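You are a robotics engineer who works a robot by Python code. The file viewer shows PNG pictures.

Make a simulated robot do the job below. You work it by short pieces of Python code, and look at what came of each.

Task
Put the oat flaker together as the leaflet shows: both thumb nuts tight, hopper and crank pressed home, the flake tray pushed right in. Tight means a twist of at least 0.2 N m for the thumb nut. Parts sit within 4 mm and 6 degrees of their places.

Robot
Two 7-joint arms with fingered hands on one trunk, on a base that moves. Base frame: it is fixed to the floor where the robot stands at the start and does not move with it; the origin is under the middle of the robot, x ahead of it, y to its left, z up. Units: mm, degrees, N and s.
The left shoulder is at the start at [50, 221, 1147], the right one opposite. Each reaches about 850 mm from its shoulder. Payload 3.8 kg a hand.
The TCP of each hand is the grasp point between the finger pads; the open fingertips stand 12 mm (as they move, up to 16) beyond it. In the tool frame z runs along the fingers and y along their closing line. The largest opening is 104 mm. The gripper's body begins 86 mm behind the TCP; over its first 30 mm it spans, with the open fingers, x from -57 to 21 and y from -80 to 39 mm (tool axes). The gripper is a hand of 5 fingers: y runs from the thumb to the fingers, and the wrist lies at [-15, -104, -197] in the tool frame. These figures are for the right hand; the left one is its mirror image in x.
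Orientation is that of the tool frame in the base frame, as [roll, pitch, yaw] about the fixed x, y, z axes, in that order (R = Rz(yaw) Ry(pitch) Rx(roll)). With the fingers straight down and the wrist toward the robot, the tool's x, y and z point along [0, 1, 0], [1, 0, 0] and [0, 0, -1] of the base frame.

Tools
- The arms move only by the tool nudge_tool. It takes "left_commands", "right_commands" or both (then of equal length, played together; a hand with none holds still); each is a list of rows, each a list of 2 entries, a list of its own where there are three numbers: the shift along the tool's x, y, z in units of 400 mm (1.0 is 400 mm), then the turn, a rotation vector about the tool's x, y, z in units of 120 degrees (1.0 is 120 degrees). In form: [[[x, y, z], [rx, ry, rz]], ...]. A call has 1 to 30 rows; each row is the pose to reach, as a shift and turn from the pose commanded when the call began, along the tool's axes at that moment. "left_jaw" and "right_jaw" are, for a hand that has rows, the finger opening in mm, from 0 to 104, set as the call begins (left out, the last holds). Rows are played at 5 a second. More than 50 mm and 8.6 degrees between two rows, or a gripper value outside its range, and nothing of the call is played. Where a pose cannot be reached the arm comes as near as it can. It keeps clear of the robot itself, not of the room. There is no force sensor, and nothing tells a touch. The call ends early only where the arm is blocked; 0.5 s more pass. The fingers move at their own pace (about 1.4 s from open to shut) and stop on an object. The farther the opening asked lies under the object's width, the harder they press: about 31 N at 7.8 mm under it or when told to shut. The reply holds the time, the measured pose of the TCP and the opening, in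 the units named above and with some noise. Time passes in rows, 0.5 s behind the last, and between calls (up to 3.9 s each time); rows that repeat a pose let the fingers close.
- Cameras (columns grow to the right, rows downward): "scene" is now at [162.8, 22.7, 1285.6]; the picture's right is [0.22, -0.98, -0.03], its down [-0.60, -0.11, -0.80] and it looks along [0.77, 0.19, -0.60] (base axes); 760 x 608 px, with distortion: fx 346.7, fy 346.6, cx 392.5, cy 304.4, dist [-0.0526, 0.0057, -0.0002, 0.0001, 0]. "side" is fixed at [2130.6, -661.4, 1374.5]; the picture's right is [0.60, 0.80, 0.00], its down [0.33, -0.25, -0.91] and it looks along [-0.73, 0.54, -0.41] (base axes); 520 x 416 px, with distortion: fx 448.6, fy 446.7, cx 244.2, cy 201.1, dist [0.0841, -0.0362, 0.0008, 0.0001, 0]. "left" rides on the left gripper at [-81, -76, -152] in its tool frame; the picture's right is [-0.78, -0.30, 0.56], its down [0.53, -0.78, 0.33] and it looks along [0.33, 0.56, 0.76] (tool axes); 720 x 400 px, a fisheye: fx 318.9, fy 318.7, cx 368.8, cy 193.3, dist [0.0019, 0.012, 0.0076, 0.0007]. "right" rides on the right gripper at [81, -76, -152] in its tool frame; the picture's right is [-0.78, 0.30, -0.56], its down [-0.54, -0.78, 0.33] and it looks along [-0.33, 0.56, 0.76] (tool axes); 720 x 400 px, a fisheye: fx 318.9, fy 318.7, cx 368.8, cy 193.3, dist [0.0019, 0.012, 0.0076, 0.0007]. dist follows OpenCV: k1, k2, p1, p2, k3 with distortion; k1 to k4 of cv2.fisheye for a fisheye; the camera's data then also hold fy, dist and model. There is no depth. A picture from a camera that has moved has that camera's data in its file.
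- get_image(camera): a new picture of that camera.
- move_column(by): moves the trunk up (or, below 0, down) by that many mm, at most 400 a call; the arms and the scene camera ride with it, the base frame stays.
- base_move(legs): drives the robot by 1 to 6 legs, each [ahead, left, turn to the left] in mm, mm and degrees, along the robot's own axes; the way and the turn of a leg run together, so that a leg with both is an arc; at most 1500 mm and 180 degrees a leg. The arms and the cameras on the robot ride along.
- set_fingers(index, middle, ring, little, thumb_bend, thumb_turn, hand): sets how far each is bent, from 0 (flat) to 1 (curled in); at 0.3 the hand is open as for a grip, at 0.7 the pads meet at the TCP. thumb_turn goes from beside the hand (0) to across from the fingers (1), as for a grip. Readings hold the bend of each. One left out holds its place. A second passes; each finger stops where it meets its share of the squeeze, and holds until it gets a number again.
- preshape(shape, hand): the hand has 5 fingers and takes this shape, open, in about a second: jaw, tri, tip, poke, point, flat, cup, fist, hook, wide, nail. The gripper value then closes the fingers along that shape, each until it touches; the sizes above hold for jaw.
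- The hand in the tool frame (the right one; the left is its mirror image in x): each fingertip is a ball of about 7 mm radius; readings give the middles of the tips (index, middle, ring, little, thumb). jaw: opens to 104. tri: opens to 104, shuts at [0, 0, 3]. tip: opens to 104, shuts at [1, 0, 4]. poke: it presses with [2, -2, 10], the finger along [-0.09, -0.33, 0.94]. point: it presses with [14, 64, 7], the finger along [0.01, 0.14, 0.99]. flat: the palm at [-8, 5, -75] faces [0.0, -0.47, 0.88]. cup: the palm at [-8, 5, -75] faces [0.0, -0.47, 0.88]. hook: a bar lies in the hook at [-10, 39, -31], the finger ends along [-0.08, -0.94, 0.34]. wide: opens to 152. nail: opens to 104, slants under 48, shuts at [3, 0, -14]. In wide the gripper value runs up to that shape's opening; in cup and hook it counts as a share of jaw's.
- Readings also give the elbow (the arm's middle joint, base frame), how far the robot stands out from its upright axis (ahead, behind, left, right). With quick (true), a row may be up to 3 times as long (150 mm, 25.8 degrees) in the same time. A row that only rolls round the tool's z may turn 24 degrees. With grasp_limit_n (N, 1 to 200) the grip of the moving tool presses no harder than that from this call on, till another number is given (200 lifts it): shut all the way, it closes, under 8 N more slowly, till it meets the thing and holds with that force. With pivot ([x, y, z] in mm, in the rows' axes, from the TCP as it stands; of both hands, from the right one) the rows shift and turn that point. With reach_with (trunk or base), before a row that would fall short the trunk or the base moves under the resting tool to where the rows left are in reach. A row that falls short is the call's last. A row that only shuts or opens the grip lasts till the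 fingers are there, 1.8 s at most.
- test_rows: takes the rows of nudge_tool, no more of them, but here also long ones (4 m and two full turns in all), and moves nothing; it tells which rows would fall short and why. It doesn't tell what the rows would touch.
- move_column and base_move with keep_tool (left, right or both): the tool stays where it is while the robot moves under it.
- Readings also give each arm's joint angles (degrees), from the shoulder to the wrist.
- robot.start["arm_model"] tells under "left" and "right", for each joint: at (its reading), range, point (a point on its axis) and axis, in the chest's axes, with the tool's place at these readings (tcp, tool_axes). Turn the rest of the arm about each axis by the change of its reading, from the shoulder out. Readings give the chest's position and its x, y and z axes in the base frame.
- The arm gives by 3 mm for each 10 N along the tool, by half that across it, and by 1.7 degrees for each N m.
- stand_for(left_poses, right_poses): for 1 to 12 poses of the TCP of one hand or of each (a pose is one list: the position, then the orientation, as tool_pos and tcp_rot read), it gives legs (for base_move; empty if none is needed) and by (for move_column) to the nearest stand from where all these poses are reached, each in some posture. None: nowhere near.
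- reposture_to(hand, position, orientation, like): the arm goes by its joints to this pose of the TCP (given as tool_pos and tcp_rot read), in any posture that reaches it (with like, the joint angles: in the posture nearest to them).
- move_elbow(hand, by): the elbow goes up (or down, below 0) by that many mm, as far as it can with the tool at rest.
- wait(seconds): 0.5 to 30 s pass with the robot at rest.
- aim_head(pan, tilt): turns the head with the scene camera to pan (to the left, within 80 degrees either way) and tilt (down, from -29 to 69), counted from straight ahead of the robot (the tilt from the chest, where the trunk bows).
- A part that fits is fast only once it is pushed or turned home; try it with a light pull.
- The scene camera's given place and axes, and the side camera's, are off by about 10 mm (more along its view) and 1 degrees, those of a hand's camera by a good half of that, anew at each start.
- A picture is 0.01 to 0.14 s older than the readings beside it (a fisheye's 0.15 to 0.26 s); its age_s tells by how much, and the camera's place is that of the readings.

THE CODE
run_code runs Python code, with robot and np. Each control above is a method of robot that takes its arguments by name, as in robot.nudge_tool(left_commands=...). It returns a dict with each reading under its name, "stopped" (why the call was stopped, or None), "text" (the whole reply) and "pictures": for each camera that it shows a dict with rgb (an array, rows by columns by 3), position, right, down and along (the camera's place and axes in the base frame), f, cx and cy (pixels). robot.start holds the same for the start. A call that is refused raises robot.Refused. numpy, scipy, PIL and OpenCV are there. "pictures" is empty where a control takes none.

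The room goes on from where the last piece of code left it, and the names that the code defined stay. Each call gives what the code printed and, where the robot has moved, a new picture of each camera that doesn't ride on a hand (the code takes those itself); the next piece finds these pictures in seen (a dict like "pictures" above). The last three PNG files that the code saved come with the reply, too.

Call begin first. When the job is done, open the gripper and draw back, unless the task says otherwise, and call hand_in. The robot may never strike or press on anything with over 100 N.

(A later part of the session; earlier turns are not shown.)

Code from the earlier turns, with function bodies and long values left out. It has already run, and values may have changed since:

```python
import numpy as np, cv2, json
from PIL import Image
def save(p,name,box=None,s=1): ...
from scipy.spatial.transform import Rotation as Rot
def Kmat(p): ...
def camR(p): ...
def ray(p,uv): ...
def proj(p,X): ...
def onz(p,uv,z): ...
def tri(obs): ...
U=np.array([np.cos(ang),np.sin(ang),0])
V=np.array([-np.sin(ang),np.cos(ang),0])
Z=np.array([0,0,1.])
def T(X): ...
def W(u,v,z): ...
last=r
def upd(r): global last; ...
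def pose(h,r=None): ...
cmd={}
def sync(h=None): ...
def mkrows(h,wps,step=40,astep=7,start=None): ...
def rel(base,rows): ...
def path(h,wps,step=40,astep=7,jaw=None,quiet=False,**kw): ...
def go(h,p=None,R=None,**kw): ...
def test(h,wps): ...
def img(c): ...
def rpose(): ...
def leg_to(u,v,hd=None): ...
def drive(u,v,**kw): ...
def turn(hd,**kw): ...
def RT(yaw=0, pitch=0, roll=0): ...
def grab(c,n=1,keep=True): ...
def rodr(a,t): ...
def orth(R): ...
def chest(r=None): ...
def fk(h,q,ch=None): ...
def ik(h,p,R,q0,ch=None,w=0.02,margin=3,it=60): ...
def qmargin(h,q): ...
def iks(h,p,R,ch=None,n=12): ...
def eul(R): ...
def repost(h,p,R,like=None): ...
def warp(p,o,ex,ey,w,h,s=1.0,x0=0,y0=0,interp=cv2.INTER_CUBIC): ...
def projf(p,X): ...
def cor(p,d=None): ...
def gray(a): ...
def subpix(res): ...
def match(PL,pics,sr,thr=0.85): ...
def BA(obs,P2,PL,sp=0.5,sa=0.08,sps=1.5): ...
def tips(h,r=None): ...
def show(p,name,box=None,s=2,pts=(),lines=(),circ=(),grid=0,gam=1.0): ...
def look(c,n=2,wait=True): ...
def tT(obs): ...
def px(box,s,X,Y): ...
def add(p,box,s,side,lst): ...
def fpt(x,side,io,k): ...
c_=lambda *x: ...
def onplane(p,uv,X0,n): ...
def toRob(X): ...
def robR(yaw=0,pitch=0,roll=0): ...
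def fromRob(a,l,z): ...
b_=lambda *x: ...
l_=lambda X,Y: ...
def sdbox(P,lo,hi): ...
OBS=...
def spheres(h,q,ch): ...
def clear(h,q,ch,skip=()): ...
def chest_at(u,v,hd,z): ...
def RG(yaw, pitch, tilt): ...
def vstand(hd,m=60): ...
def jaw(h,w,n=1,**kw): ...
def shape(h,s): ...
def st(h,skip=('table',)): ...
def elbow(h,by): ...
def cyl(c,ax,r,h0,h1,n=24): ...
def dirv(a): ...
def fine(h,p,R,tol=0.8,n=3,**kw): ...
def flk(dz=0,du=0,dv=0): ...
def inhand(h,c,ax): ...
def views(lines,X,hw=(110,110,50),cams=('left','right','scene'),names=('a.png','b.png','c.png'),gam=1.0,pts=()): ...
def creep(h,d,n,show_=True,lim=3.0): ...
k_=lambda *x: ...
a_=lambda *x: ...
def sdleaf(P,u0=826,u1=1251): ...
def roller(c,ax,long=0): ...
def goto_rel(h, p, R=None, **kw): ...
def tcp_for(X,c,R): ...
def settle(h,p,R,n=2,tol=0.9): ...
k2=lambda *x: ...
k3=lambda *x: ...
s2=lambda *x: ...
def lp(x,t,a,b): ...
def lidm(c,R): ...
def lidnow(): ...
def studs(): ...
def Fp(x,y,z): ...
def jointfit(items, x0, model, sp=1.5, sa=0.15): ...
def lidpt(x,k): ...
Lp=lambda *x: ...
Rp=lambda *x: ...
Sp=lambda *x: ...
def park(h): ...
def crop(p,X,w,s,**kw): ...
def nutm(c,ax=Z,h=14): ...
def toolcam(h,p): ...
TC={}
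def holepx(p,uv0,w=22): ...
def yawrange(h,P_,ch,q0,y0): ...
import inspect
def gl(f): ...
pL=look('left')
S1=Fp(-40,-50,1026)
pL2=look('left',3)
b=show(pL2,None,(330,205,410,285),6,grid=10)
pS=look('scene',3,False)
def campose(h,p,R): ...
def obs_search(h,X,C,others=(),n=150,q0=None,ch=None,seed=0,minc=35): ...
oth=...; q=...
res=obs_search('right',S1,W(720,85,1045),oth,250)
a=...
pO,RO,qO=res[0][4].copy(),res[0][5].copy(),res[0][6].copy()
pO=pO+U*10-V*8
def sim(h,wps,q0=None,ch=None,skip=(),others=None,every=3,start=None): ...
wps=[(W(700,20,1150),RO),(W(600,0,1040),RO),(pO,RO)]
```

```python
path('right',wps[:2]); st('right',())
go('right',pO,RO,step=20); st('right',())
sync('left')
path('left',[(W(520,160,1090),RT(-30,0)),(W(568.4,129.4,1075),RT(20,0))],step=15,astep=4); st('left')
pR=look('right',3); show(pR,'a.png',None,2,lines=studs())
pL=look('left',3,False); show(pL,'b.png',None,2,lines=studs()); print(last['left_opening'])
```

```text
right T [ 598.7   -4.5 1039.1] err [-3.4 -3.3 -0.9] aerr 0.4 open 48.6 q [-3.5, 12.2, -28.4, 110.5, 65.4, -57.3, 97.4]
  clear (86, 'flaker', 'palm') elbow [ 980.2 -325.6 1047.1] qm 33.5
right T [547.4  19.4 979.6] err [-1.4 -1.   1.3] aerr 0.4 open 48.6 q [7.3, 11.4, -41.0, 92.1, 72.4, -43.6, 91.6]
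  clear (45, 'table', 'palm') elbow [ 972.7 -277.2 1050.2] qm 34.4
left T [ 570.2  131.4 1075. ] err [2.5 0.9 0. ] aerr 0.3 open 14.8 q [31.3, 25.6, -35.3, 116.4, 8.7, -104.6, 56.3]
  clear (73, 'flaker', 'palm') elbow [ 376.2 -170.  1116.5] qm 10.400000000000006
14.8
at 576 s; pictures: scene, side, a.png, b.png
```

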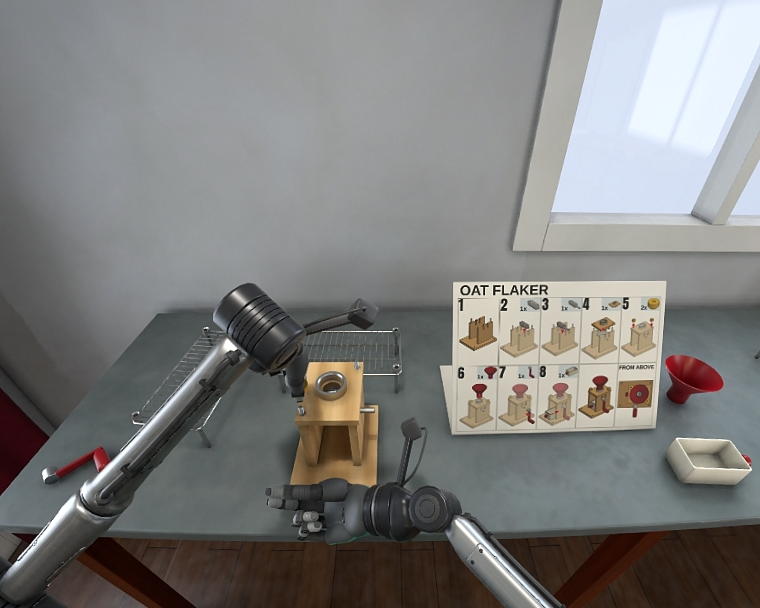

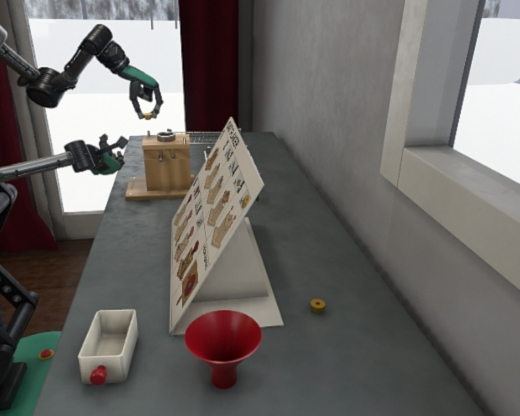

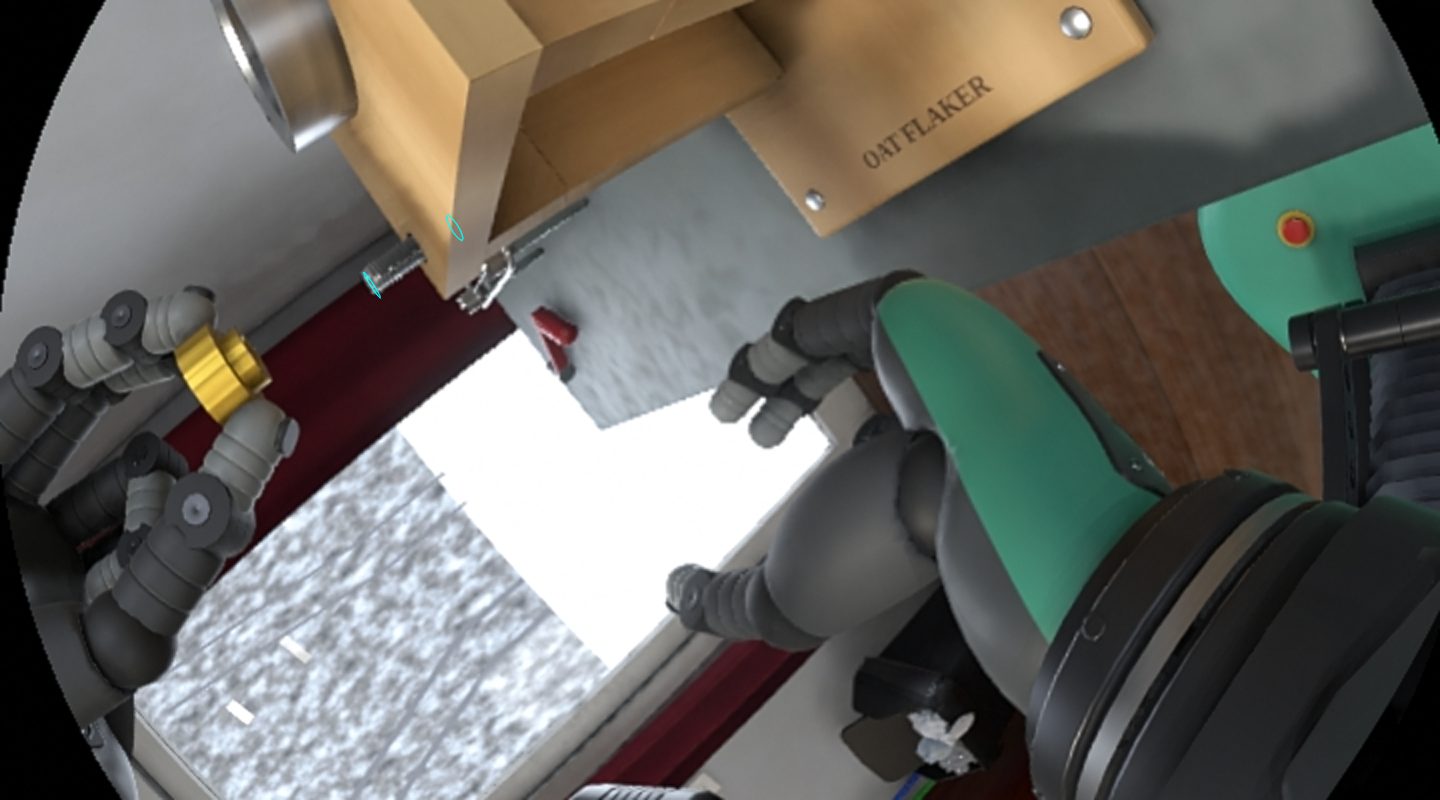

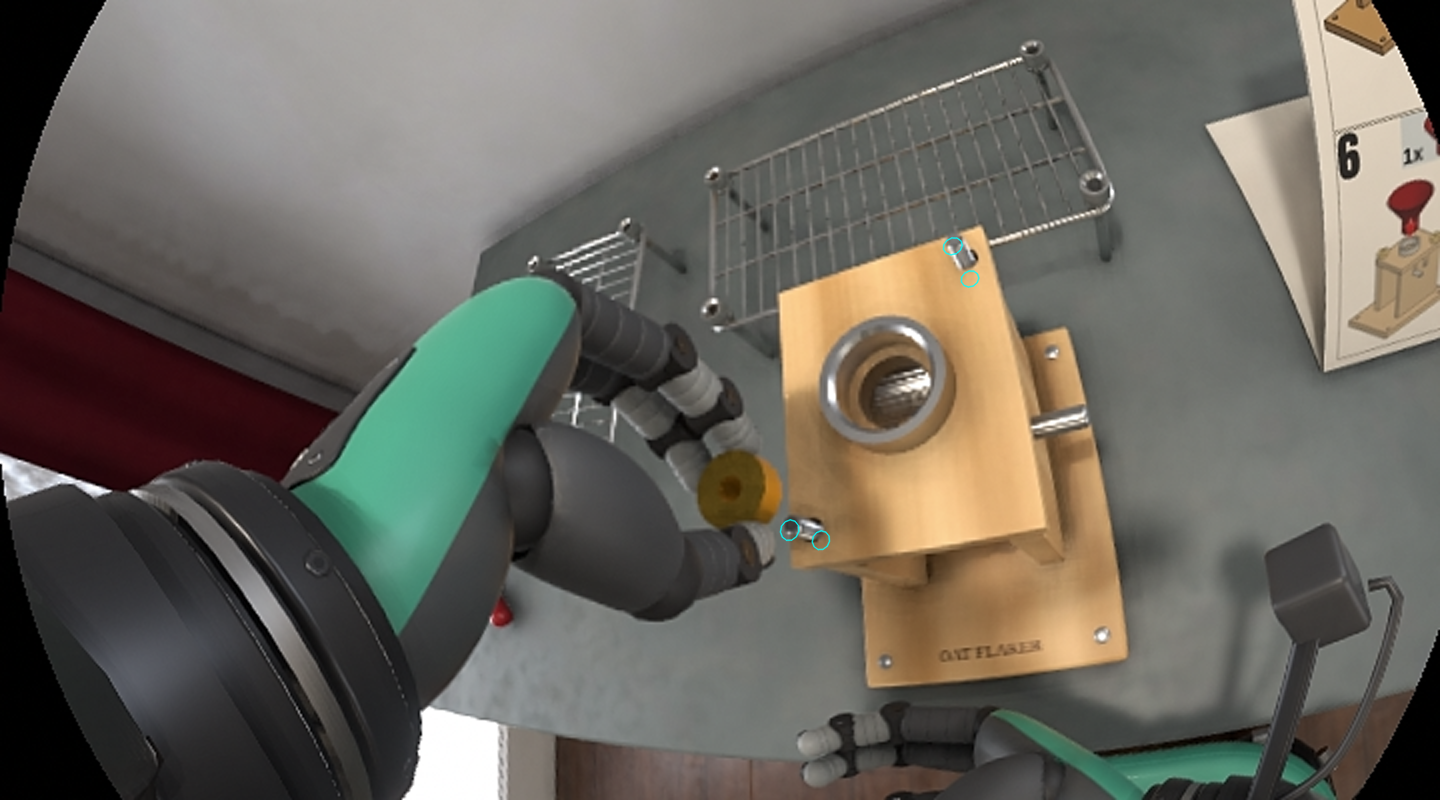

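```python
def rect(p,X,hw=35,s=12,lines=(),gam=1.0,hh=None,up=Z,ticks=5,name=None,level=False):
    X=np.array(X,float); hh=hh or hw; d=X-p['position']; D=np.linalg.norm(d); d/=D
    if level: d=d-up*(d@up); d/=np.linalg.norm(d)
    a=np.cross(d,up); a/=np.linalg.norm(a); b=np.cross(a,d)
    nx,ny=int(2*hw*s),int(2*hh*s)
    gx,gy=np.meshgrid((np.arange(nx)+.5)/s-hw,hh-(np.arange(ny)+.5)/s)
    Q=X+gx[...,None]*a+gy[...,None]*b; uv=projf(p,Q.reshape(-1,3)).reshape(ny,nx,2).astype(np.float32)
    im=cv2.remap(p['rgb'],uv[...,0],uv[...,1],cv2.INTER_CUBIC)
    if gam!=1: im=(255*(im/255.)**gam).astype(np.uint8)
    def f(Y):
        r=Y-p['position']; t=((X-p['position'])@d)/(r@d); Y2=p['position']+r*t[:,None]-X
        return np.c_[(Y2@a+hw)*s-.5,(hh-Y2@b)*s-.5]
    for L in lines:
        cv2.polylines(im,[(f(np.array(L,float))*16).round().astype(np.int32)],False,(0,255,255),1,cv2.LINE_AA,4)
    for k in range(-int(hw//ticks)*ticks,int(hw)+1,ticks):
        x=int((k+hw)*s); cv2.line(im,(x,0),(x,8),(255,255,0),1); cv2.putText(im,str(k),(x-6,20),0,.35,(255,255,0),1)
    for k in range(-int(hh//ticks)*ticks,int(hh)+1,ticks):
        y=int((hh-k)*s); cv2.line(im,(0,y),(8,y),(255,255,0),1); cv2.putText(im,str(k),(10,y+4),0,.35,(255,255,0),1)
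    rect.ax=(a,b,d)
    if name: Image.fromarray(im).save(name)
    return im
go('left',W(568.4,129.4,1050),RT(20,0),step=8)
pR=look('right',4); pL=look('left',3,False)
rect(pR,S1+Z*8,35,14,name='a.png',level=True,lines=[[S1-Z*25,S1+Z*40]]); print([ (round(v@U,2),round(v@V,2),round(v[2],2)) for v in rect.ax],T(pR['position']))
show(pL,'b.png',(330,205,430,295),10,grid=10,lines=studs())
```

```text
left T [ 570.4  132.9 1050.7] err [3.4 2.1 0.7] aerr 0.2 open 14.8 q [28.9, 26.1, -36.1, 115.1, 7.3, -100.9, 57.0]
[(np.float64(0.31), np.float64(0.95), np.float64(-0.0)), (np.float64(0.0), np.float64(0.0), np.float64(1.0)), (np.float64(-0.95), np.float64(0.31), np.float64(0.0))] [ 732.1   76.3 1043.5]
at 578 s; pictures: scene, side, a.png, b.png
```

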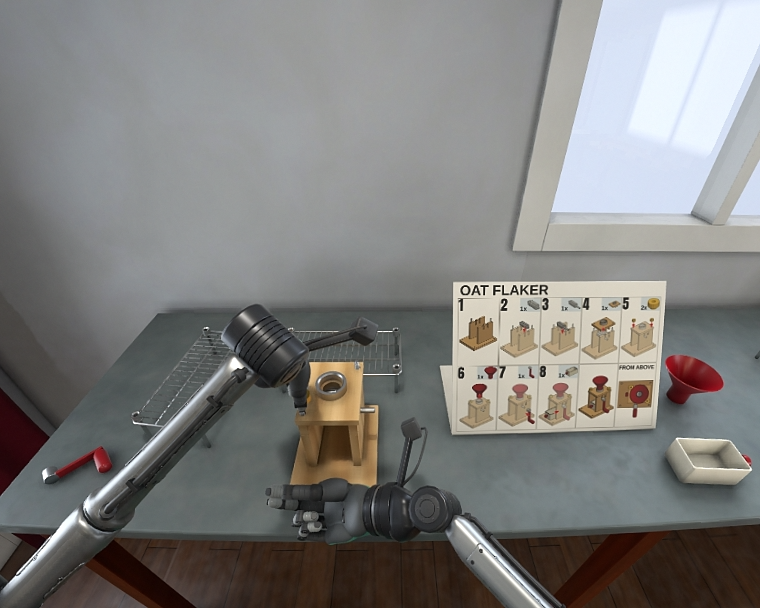

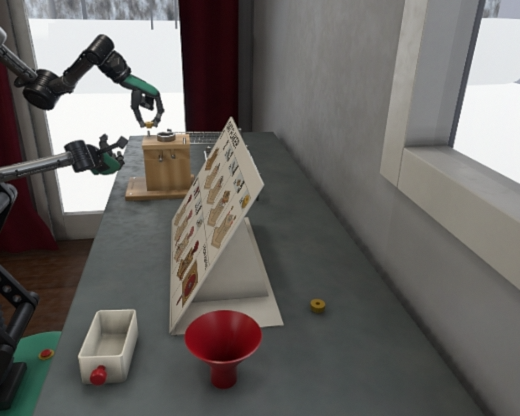

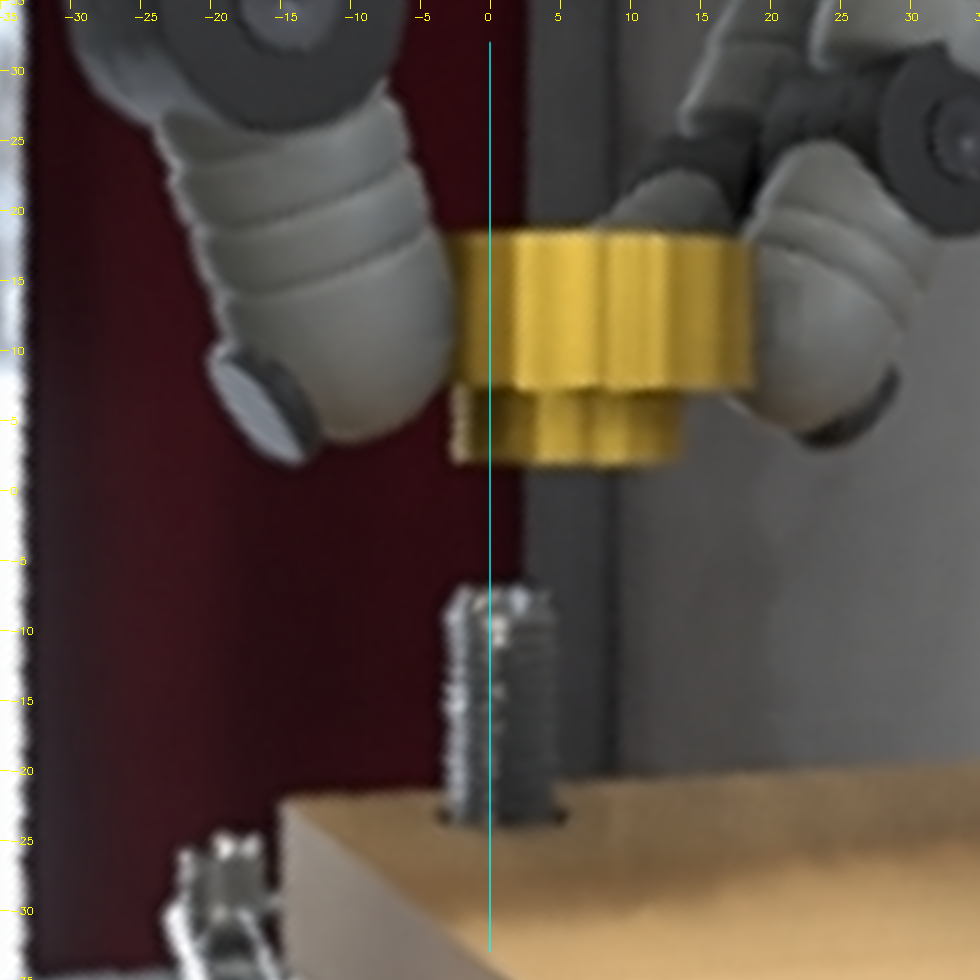

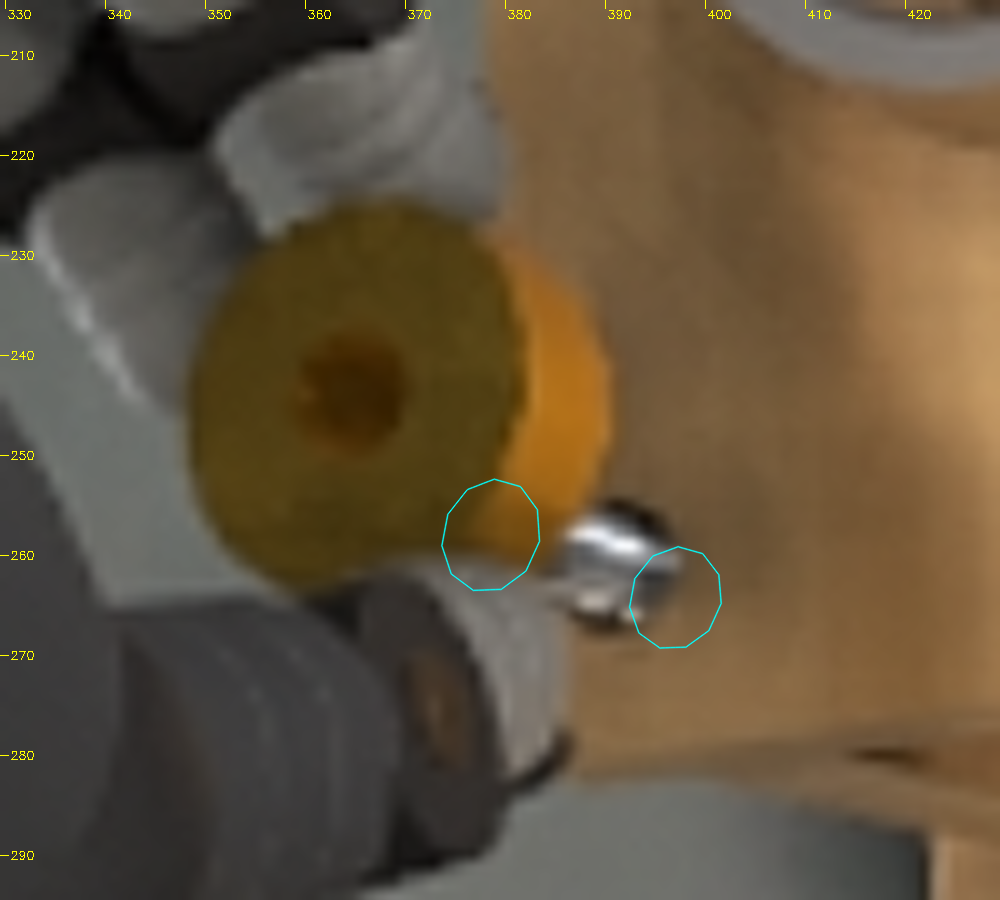

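```python
def rpx(p,X,x,y,level=True):
    X=np.array(X,float); d=X-p['position']; d/=np.linalg.norm(d)
    if level: d=d-Z*d[2]; d/=np.linalg.norm(d)
    a=np.cross(d,Z); a/=np.linalg.norm(a); b=np.cross(a,d)
    return projf(p,X+x*a+y*b)[0]
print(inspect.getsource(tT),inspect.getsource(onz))
X0=S1+Z*8
nt=tT([(pR,rpx(pR,X0,5.7,18.0)),(pL,(364.6,243.8))]); sb=tT([(pR,rpx(pR,X0,0.8,-23.2)),(pL,(391,261))])
print(nt,sb)
print(T(onz(pL,(364.6,243.8),1052.2)),T(onz(pL,(391,261),1011.2)))
```

```text
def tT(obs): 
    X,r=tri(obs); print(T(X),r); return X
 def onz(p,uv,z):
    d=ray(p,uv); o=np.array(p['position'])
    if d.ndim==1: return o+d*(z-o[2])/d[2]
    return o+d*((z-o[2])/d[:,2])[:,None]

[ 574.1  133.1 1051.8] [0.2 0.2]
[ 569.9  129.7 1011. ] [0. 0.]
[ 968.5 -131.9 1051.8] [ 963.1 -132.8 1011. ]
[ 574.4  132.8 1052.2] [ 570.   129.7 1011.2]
at 578 s; pictures: none, as the robot has not moved
```

```python
tc=toolcam('left',pL); d_=ray(tc,(364.6,243.8))
for z in (-1,-2,-3): print(tc['position']+d_*(z-tc['position'][2])/d_[2])
go('left',cmd['left'][0]-4.3*U-3.3*V,None,step=4)
go('left',cmd['left'][0]-6*Z,None,step=3)
pR=look('right',4); pL=look('left',3,False)
rect(pR,S1+Z*8,35,14,name='a.png',level=True,lines=[[S1-Z*25,S1+Z*40]])
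show(pL,'b.png',(330,205,430,295),10,grid=10); print(T(cmd['left'][0]))
```

```text
[-3.2 -0.8 -1. ]
[-3.7 -1.4 -2. ]
[-4.2 -1.9 -3. ]
left T [ 564.7  127.5 1049.6] err [ 1.2  0.9 -0.4] aerr 0.3 open 14.8 q [27.9, 27.1, -35.5, 116.4, 7.6, -101.0, 57.0]
left T [ 565.7  130.2 1044.2] err [3.4 2.8 0.2] aerr 0.2 open 14.8 q [28.0, 27.6, -36.5, 115.8, 7.8, -100.1, 58.0]
[ 564.1  126.1 1044. ]
at 580 s; pictures: scene, side, a.png, b.png
```

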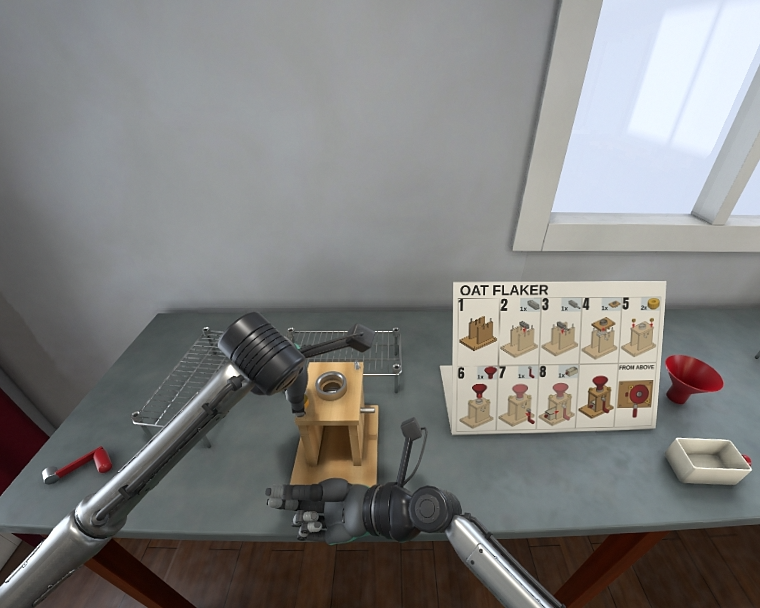

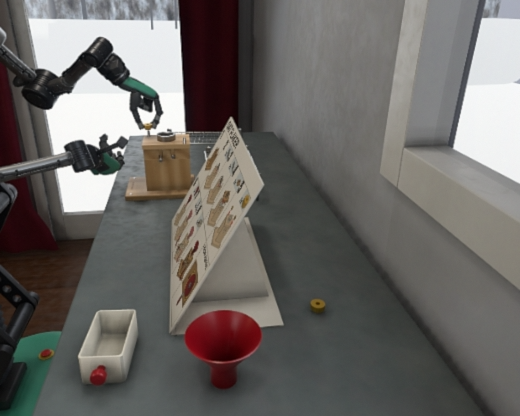

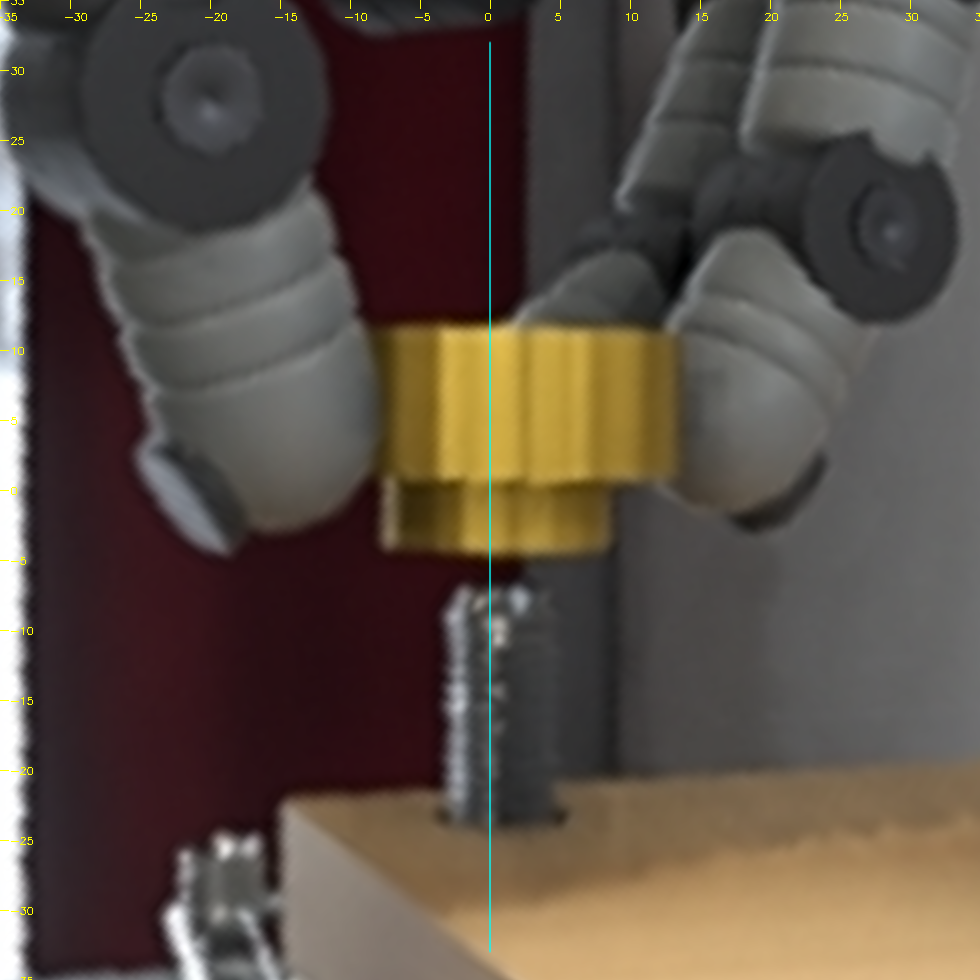

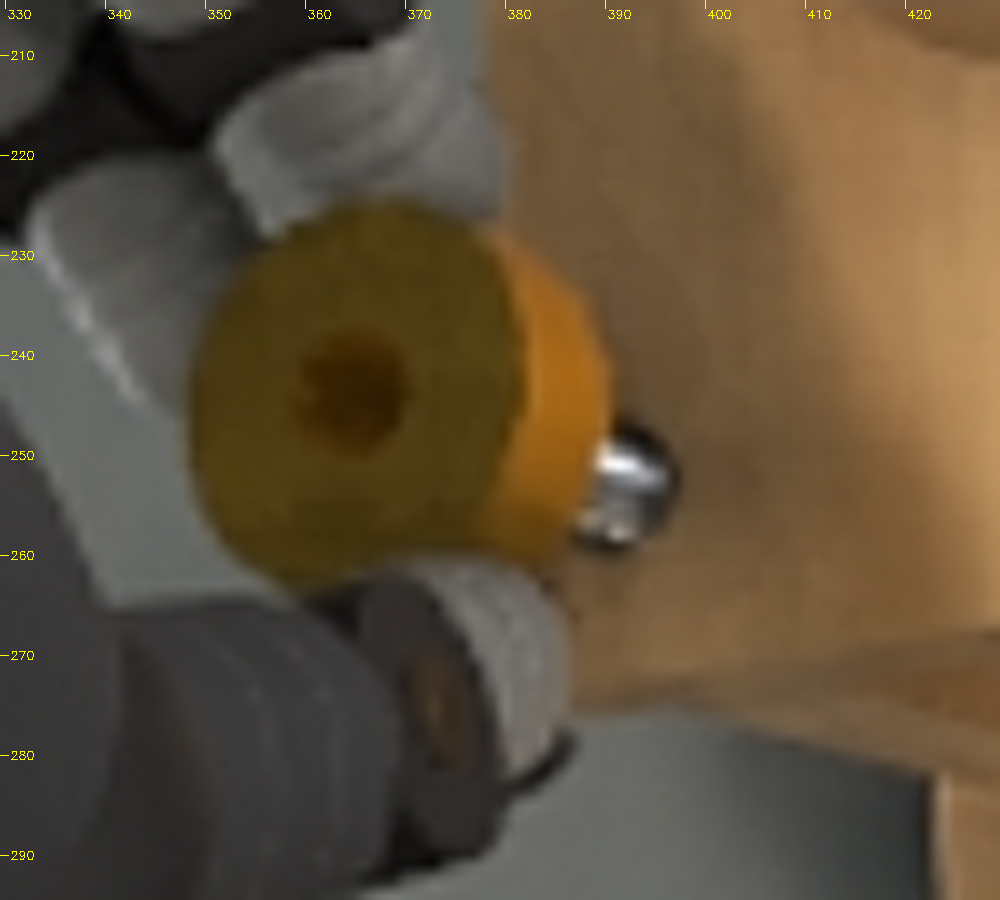

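```python
print(T(onz(pL,(364.6,243.8),1045.3)),T(onz(pL,(391.5,253.3),1011.0)))
ims=[]
def snap(X=None,hw=22,s=9,hh=24):
    p=look('right',2); return rect(p,S1+Z*0 if X is None else X,hw,s,hh=hh,level=True)
for i in range(3):
    go('left',cmd['left'][0]-1.5*Z,None,step=1)
    ims.append(snap())
Image.fromarray(np.hstack(ims)).save('a.png'); print(last['left_fingertips'])
```

```text
[ 570.6  129.4 1045.3] [ 570.6  130.1 1011. ]
left T [ 567.   127.5 1044.2] err [ 3.2 -0.2  1.7] aerr 0.3 open 14.8 q [27.9, 27.7, -36.5, 116.0, 7.7, -100.0, 58.0]
left T [ 566.3  128.4 1041.4] err [3.  0.9 0.4] aerr 0.2 open 14.8 q [27.7, 27.7, -36.6, 115.8, 7.6, -99.8, 58.1]
left T [ 565.8  128.  1040.2] err [2.4 0.8 0.7] aerr 0.4 open 14.4 q [27.5, 27.8, -36.6, 115.8, 7.5, -99.5, 58.2]
[[-9.2, 16.0, 3.7], [9.3, 13.2, 3.5], [24.8, -4.2, -64.1], [36.9, -6.8, -70.0], [1.1, -16.6, 3.1]]
at 583 s; pictures: scene, side, a.png
```

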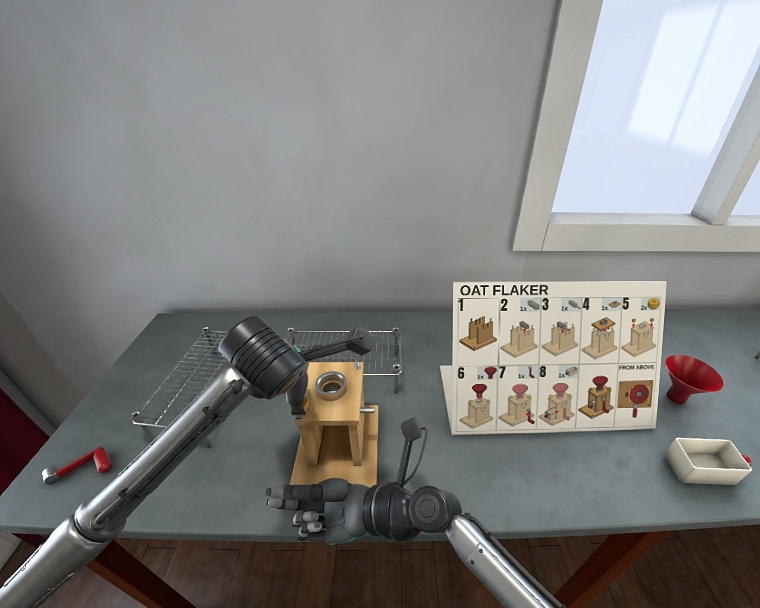

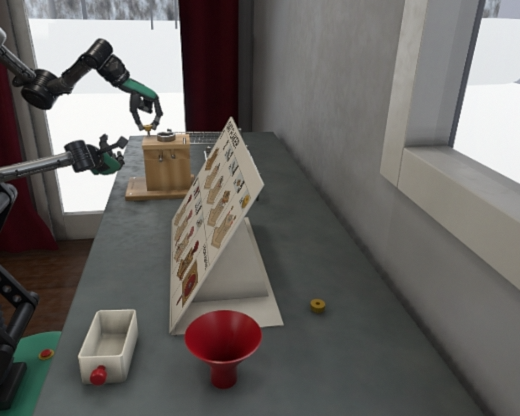

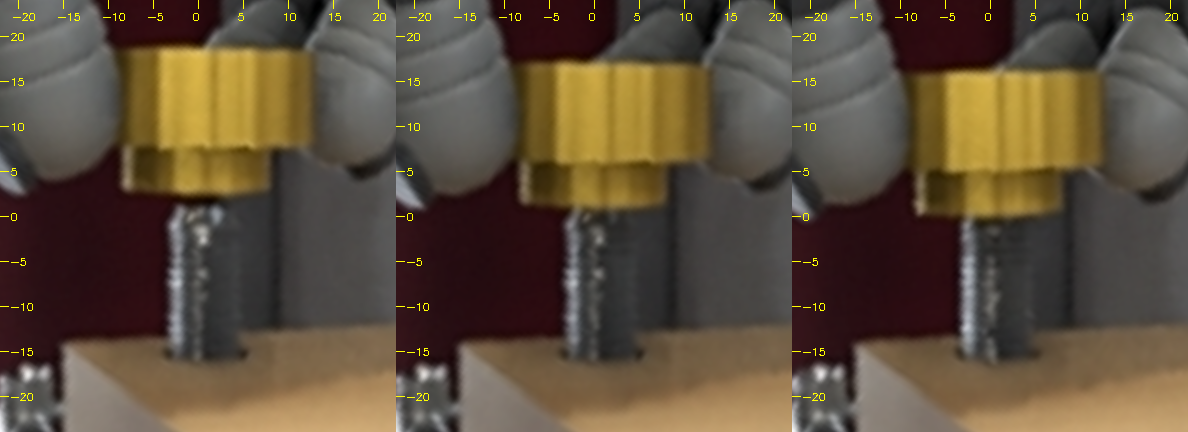

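```python
ims=[]
go('left',cmd['left'][0]+0.5*V,None,step=1,quiet=True)
for i in range(3):
    go('left',cmd['left'][0]-1.5*Z,None,step=1)
    ims.append(snap()); print(last['left_fingertips'])
Image.fromarray(np.hstack(ims)).save('a.png')
pL=look('left',3,False); show(pL,'b.png',(330,205,430,295),8,grid=10); print(T(cmd['left'][0]))
```

```text
left T [ 566.1  128.1 1039.7] err [2.5 0.4 1.7] aerr 0.3 open 14.6 q [27.5, 27.7, -36.7, 115.7, 7.4, -99.5, 58.2]
[[-9.2, 16.0, 3.7], [9.3, 13.2, 3.5], [24.8, -4.2, -64.1], [36.9, -6.8, -70.0], [0.6, -18.4, 2.8]]
left T [ 566.3  129.1 1035.8] err [ 3.2  1.1 -0.7] aerr 0.2 open 14.6 q [27.3, 27.7, -36.8, 115.4, 7.4, -99.0, 58.2]
[[-9.2, 16.0, 3.7], [9.3, 13.2, 3.5], [24.8, -4.2, -64.1], [36.9, -6.8, -70.0], [-0.4, -17.2, 2.9]]
left T [ 566.   129.5 1034.8] err [ 3.1  1.6 -0.2] aerr 0.2 open 14.6 q [27.2, 27.8, -36.8, 115.2, 7.3, -98.7, 58.3]
[[-9.2, 16.0, 3.7], [9.3, 13.2, 3.5], [24.8, -4.2, -64.1], [36.9, -6.8, -70.0], [-0.4, -17.2, 2.9]]
[ 564.1  126.6 1035. ]
at 587 s; pictures: scene, side, a.png, b.png
```

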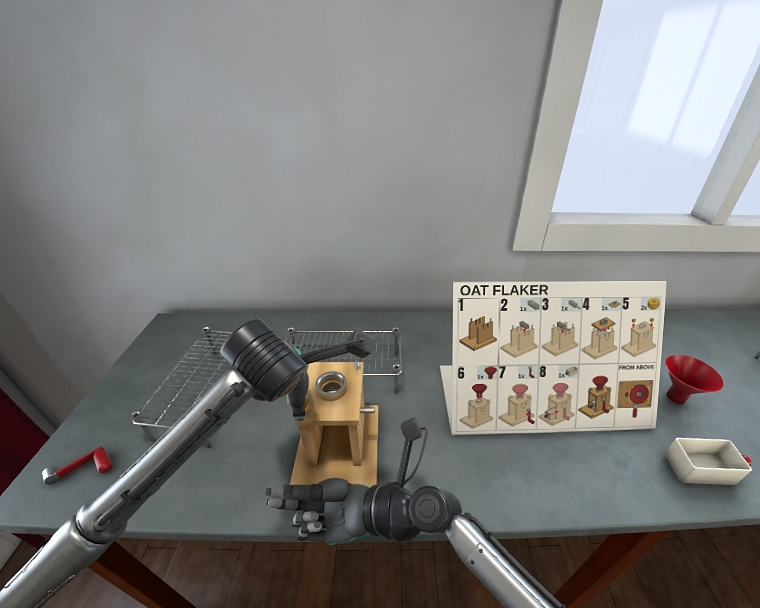

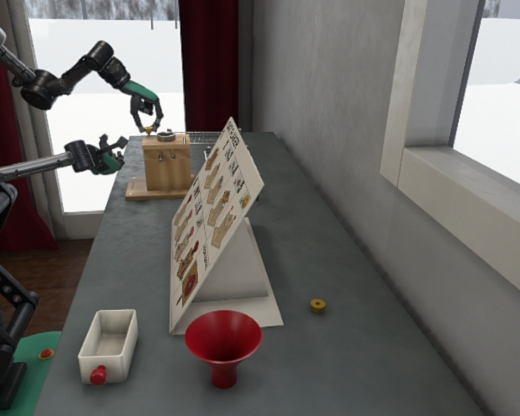

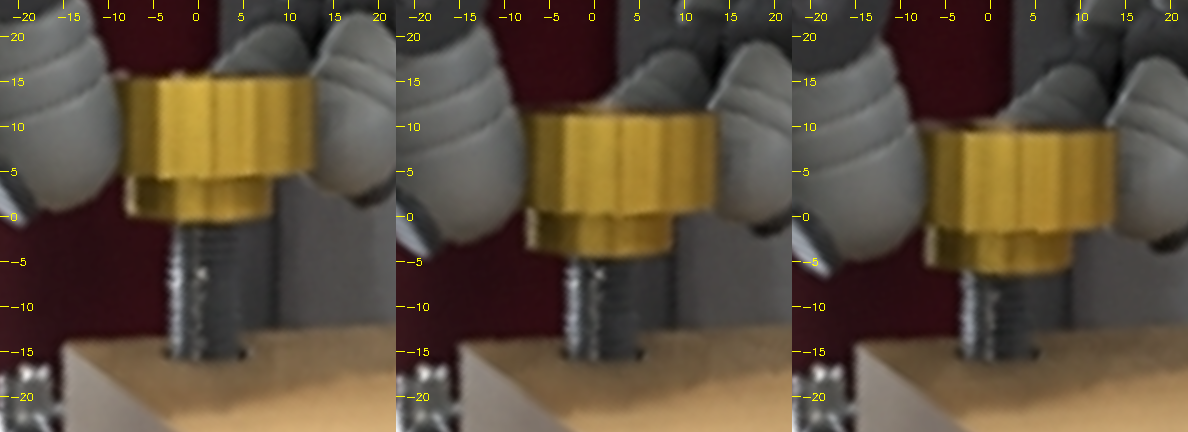

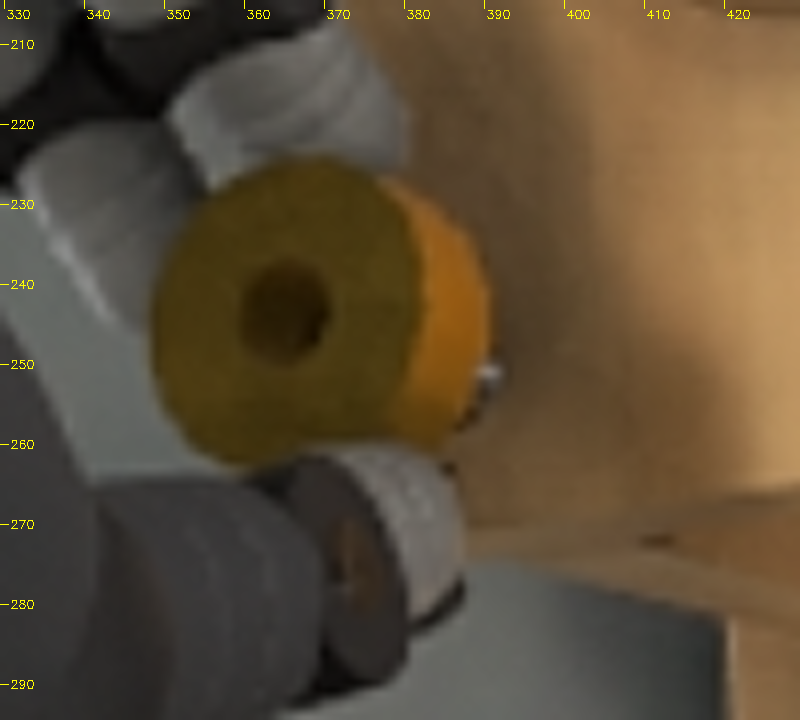

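```python
ims=[]
for i in range(3):
    go('left',cmd['left'][0]-1.5*Z,None,step=1)
    ims.append(snap()); print(last['left_fingertips'])
Image.fromarray(np.hstack(ims)).save('a.png')
pL=look('left',3,False); show(pL,'b.png',(330,205,430,295),8,grid=10); print(T(cmd['left'][0]))
```

```text
left T [ 564.7  129.4 1033.7] err [1.9 2.2 0.2] aerr 0.2 open 14.5 q [27.1, 27.7, -36.9, 115.2, 7.1, -98.6, 58.4]
[[-9.2, 16.0, 3.7], [9.3, 13.2, 3.5], [24.8, -4.2, -64.1], [36.9, -6.8, -70.0], [0.0, -17.2, 3.5]]
left T [ 565.8  129.2 1033.4] err [2.8 1.5 1.4] aerr 0.3 open 14.5 q [26.8, 27.9, -36.9, 115.3, 7.0, -98.4, 58.4]
[[-9.2, 16.0, 3.7], [9.3, 13.2, 3.5], [24.8, -4.2, -64.1], [36.9, -6.8, -70.0], [0.0, -17.2, 3.5]]
left T [ 565.9  128.3 1029.5] err [ 2.4  0.6 -1. ] aerr 0.2 open 14.5 q [26.8, 27.8, -37.0, 115.0, 6.9, -98.2, 58.5]
[[-9.2, 16.0, 3.7], [8.3, 13.4, 3.4], [24.8, -4.2, -64.1], [36.9, -6.8, -70.0], [0.3, -17.4, 2.4]]
[ 564.1  126.6 1030.5]
at 591 s; pictures: scene, side, a.png, b.png
```

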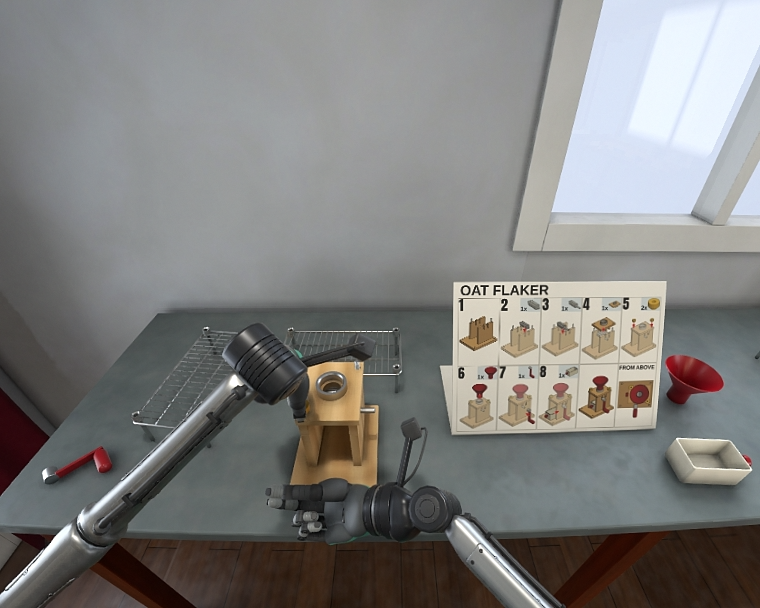

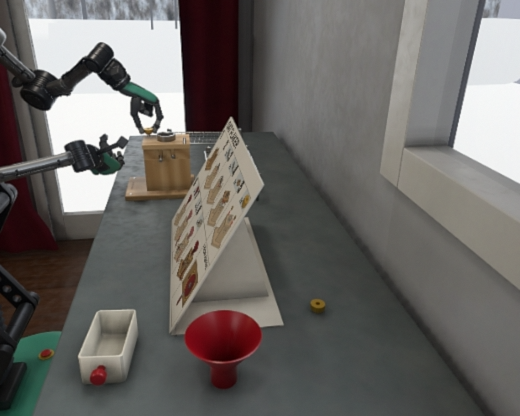

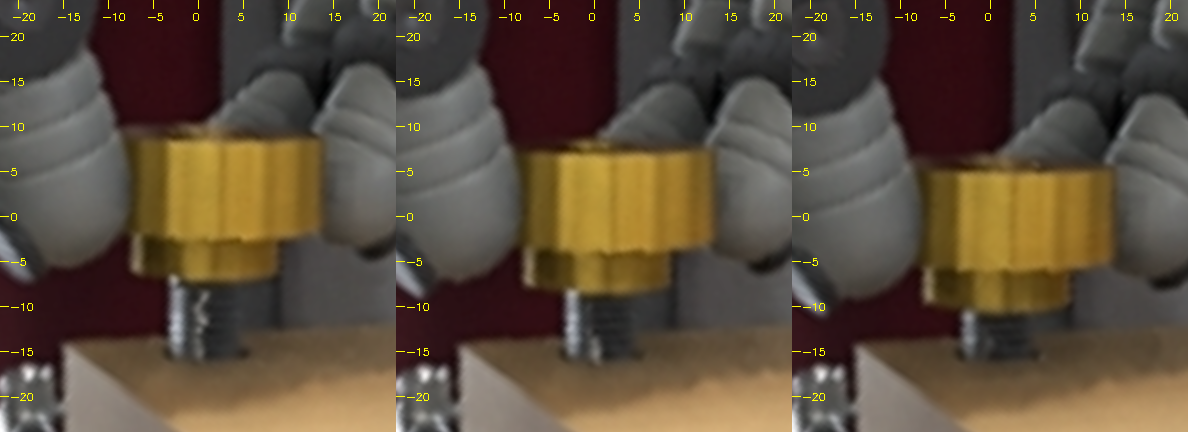

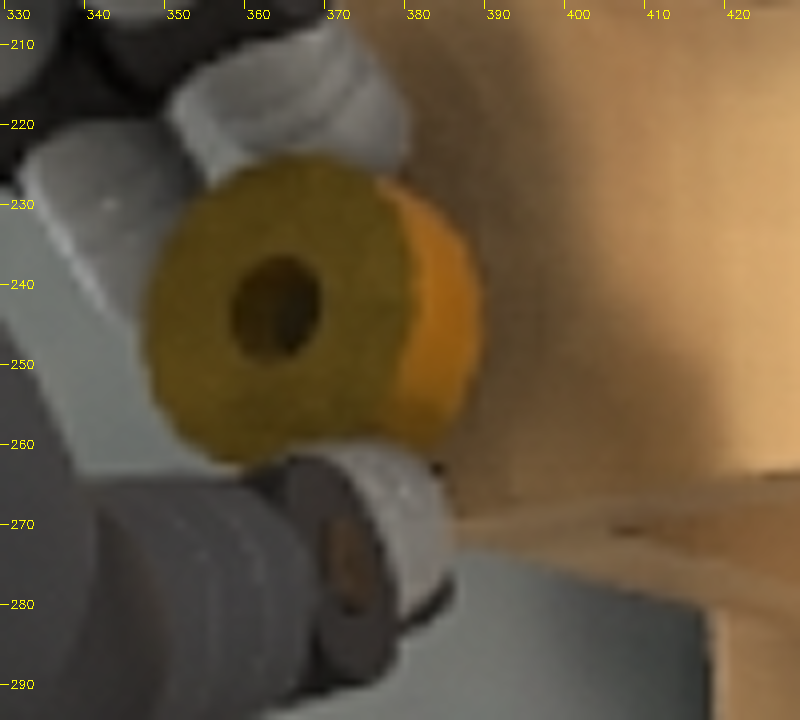

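```python
ims=[]
for i in range(4):
    go('left',cmd['left'][0]-1.0*Z,None,step=1)
    ims.append(snap(S1-Z*5,22,8,18)); print(last['left_fingertips'])
Image.fromarray(np.hstack(ims)).save('a.png')
pL=look('left',3,False); show(pL,'b.png',(330,205,430,295),8,grid=10); print(T(cmd['left'][0]))
```

```text
left T [ 565.8  128.7 1031.3] err [2.5 1.  1.8] aerr 0.2 open 14.6 q [26.7, 27.8, -37.0, 114.9, 6.9, -98.0, 58.5]
[[-9.2, 16.0, 3.7], [8.3, 13.4, 3.4], [24.8, -4.2, -64.1], [36.9, -6.8, -70.0], [0.3, -17.4, 2.4]]
left T [ 565.8  128.6 1031.3] err [2.5 0.9 2.8] aerr 0.2 open 14.6 q [26.6, 27.9, -37.0, 115.0, 6.8, -98.0, 58.5]
[[-9.2, 16.0, 3.7], [8.3, 13.4, 3.4], [24.8, -4.2, -64.1], [36.9, -6.8, -70.0], [0.3, -17.4, 2.4]]
left T [ 565.7  128.5 1030.9] err [2.3 0.9 3.4] aerr 0.4 open 14.7 q [26.5, 27.9, -37.0, 115.1, 6.8, -97.8, 58.6]
[[-9.2, 16.0, 3.7], [8.3, 13.4, 3.4], [24.8, -4.2, -64.1], [36.9, -6.8, -70.0], [0.3, -17.4, 2.4]]
left T [ 564.3  128.6 1028.7] err [1.2 1.7 2.2] aerr 0.4 open 14.7 q [26.5, 27.9, -36.9, 115.0, 6.8, -97.8, 58.5]
[[-9.2, 16.0, 3.7], [8.3, 13.4, 3.4], [24.8, -4.2, -64.1], [36.9, -6.8, -70.0], [0.3, -17.4, 2.4]]
[ 564.1  126.6 1026.5]
at 594 s; pictures: scene, side, a.png, b.png
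```

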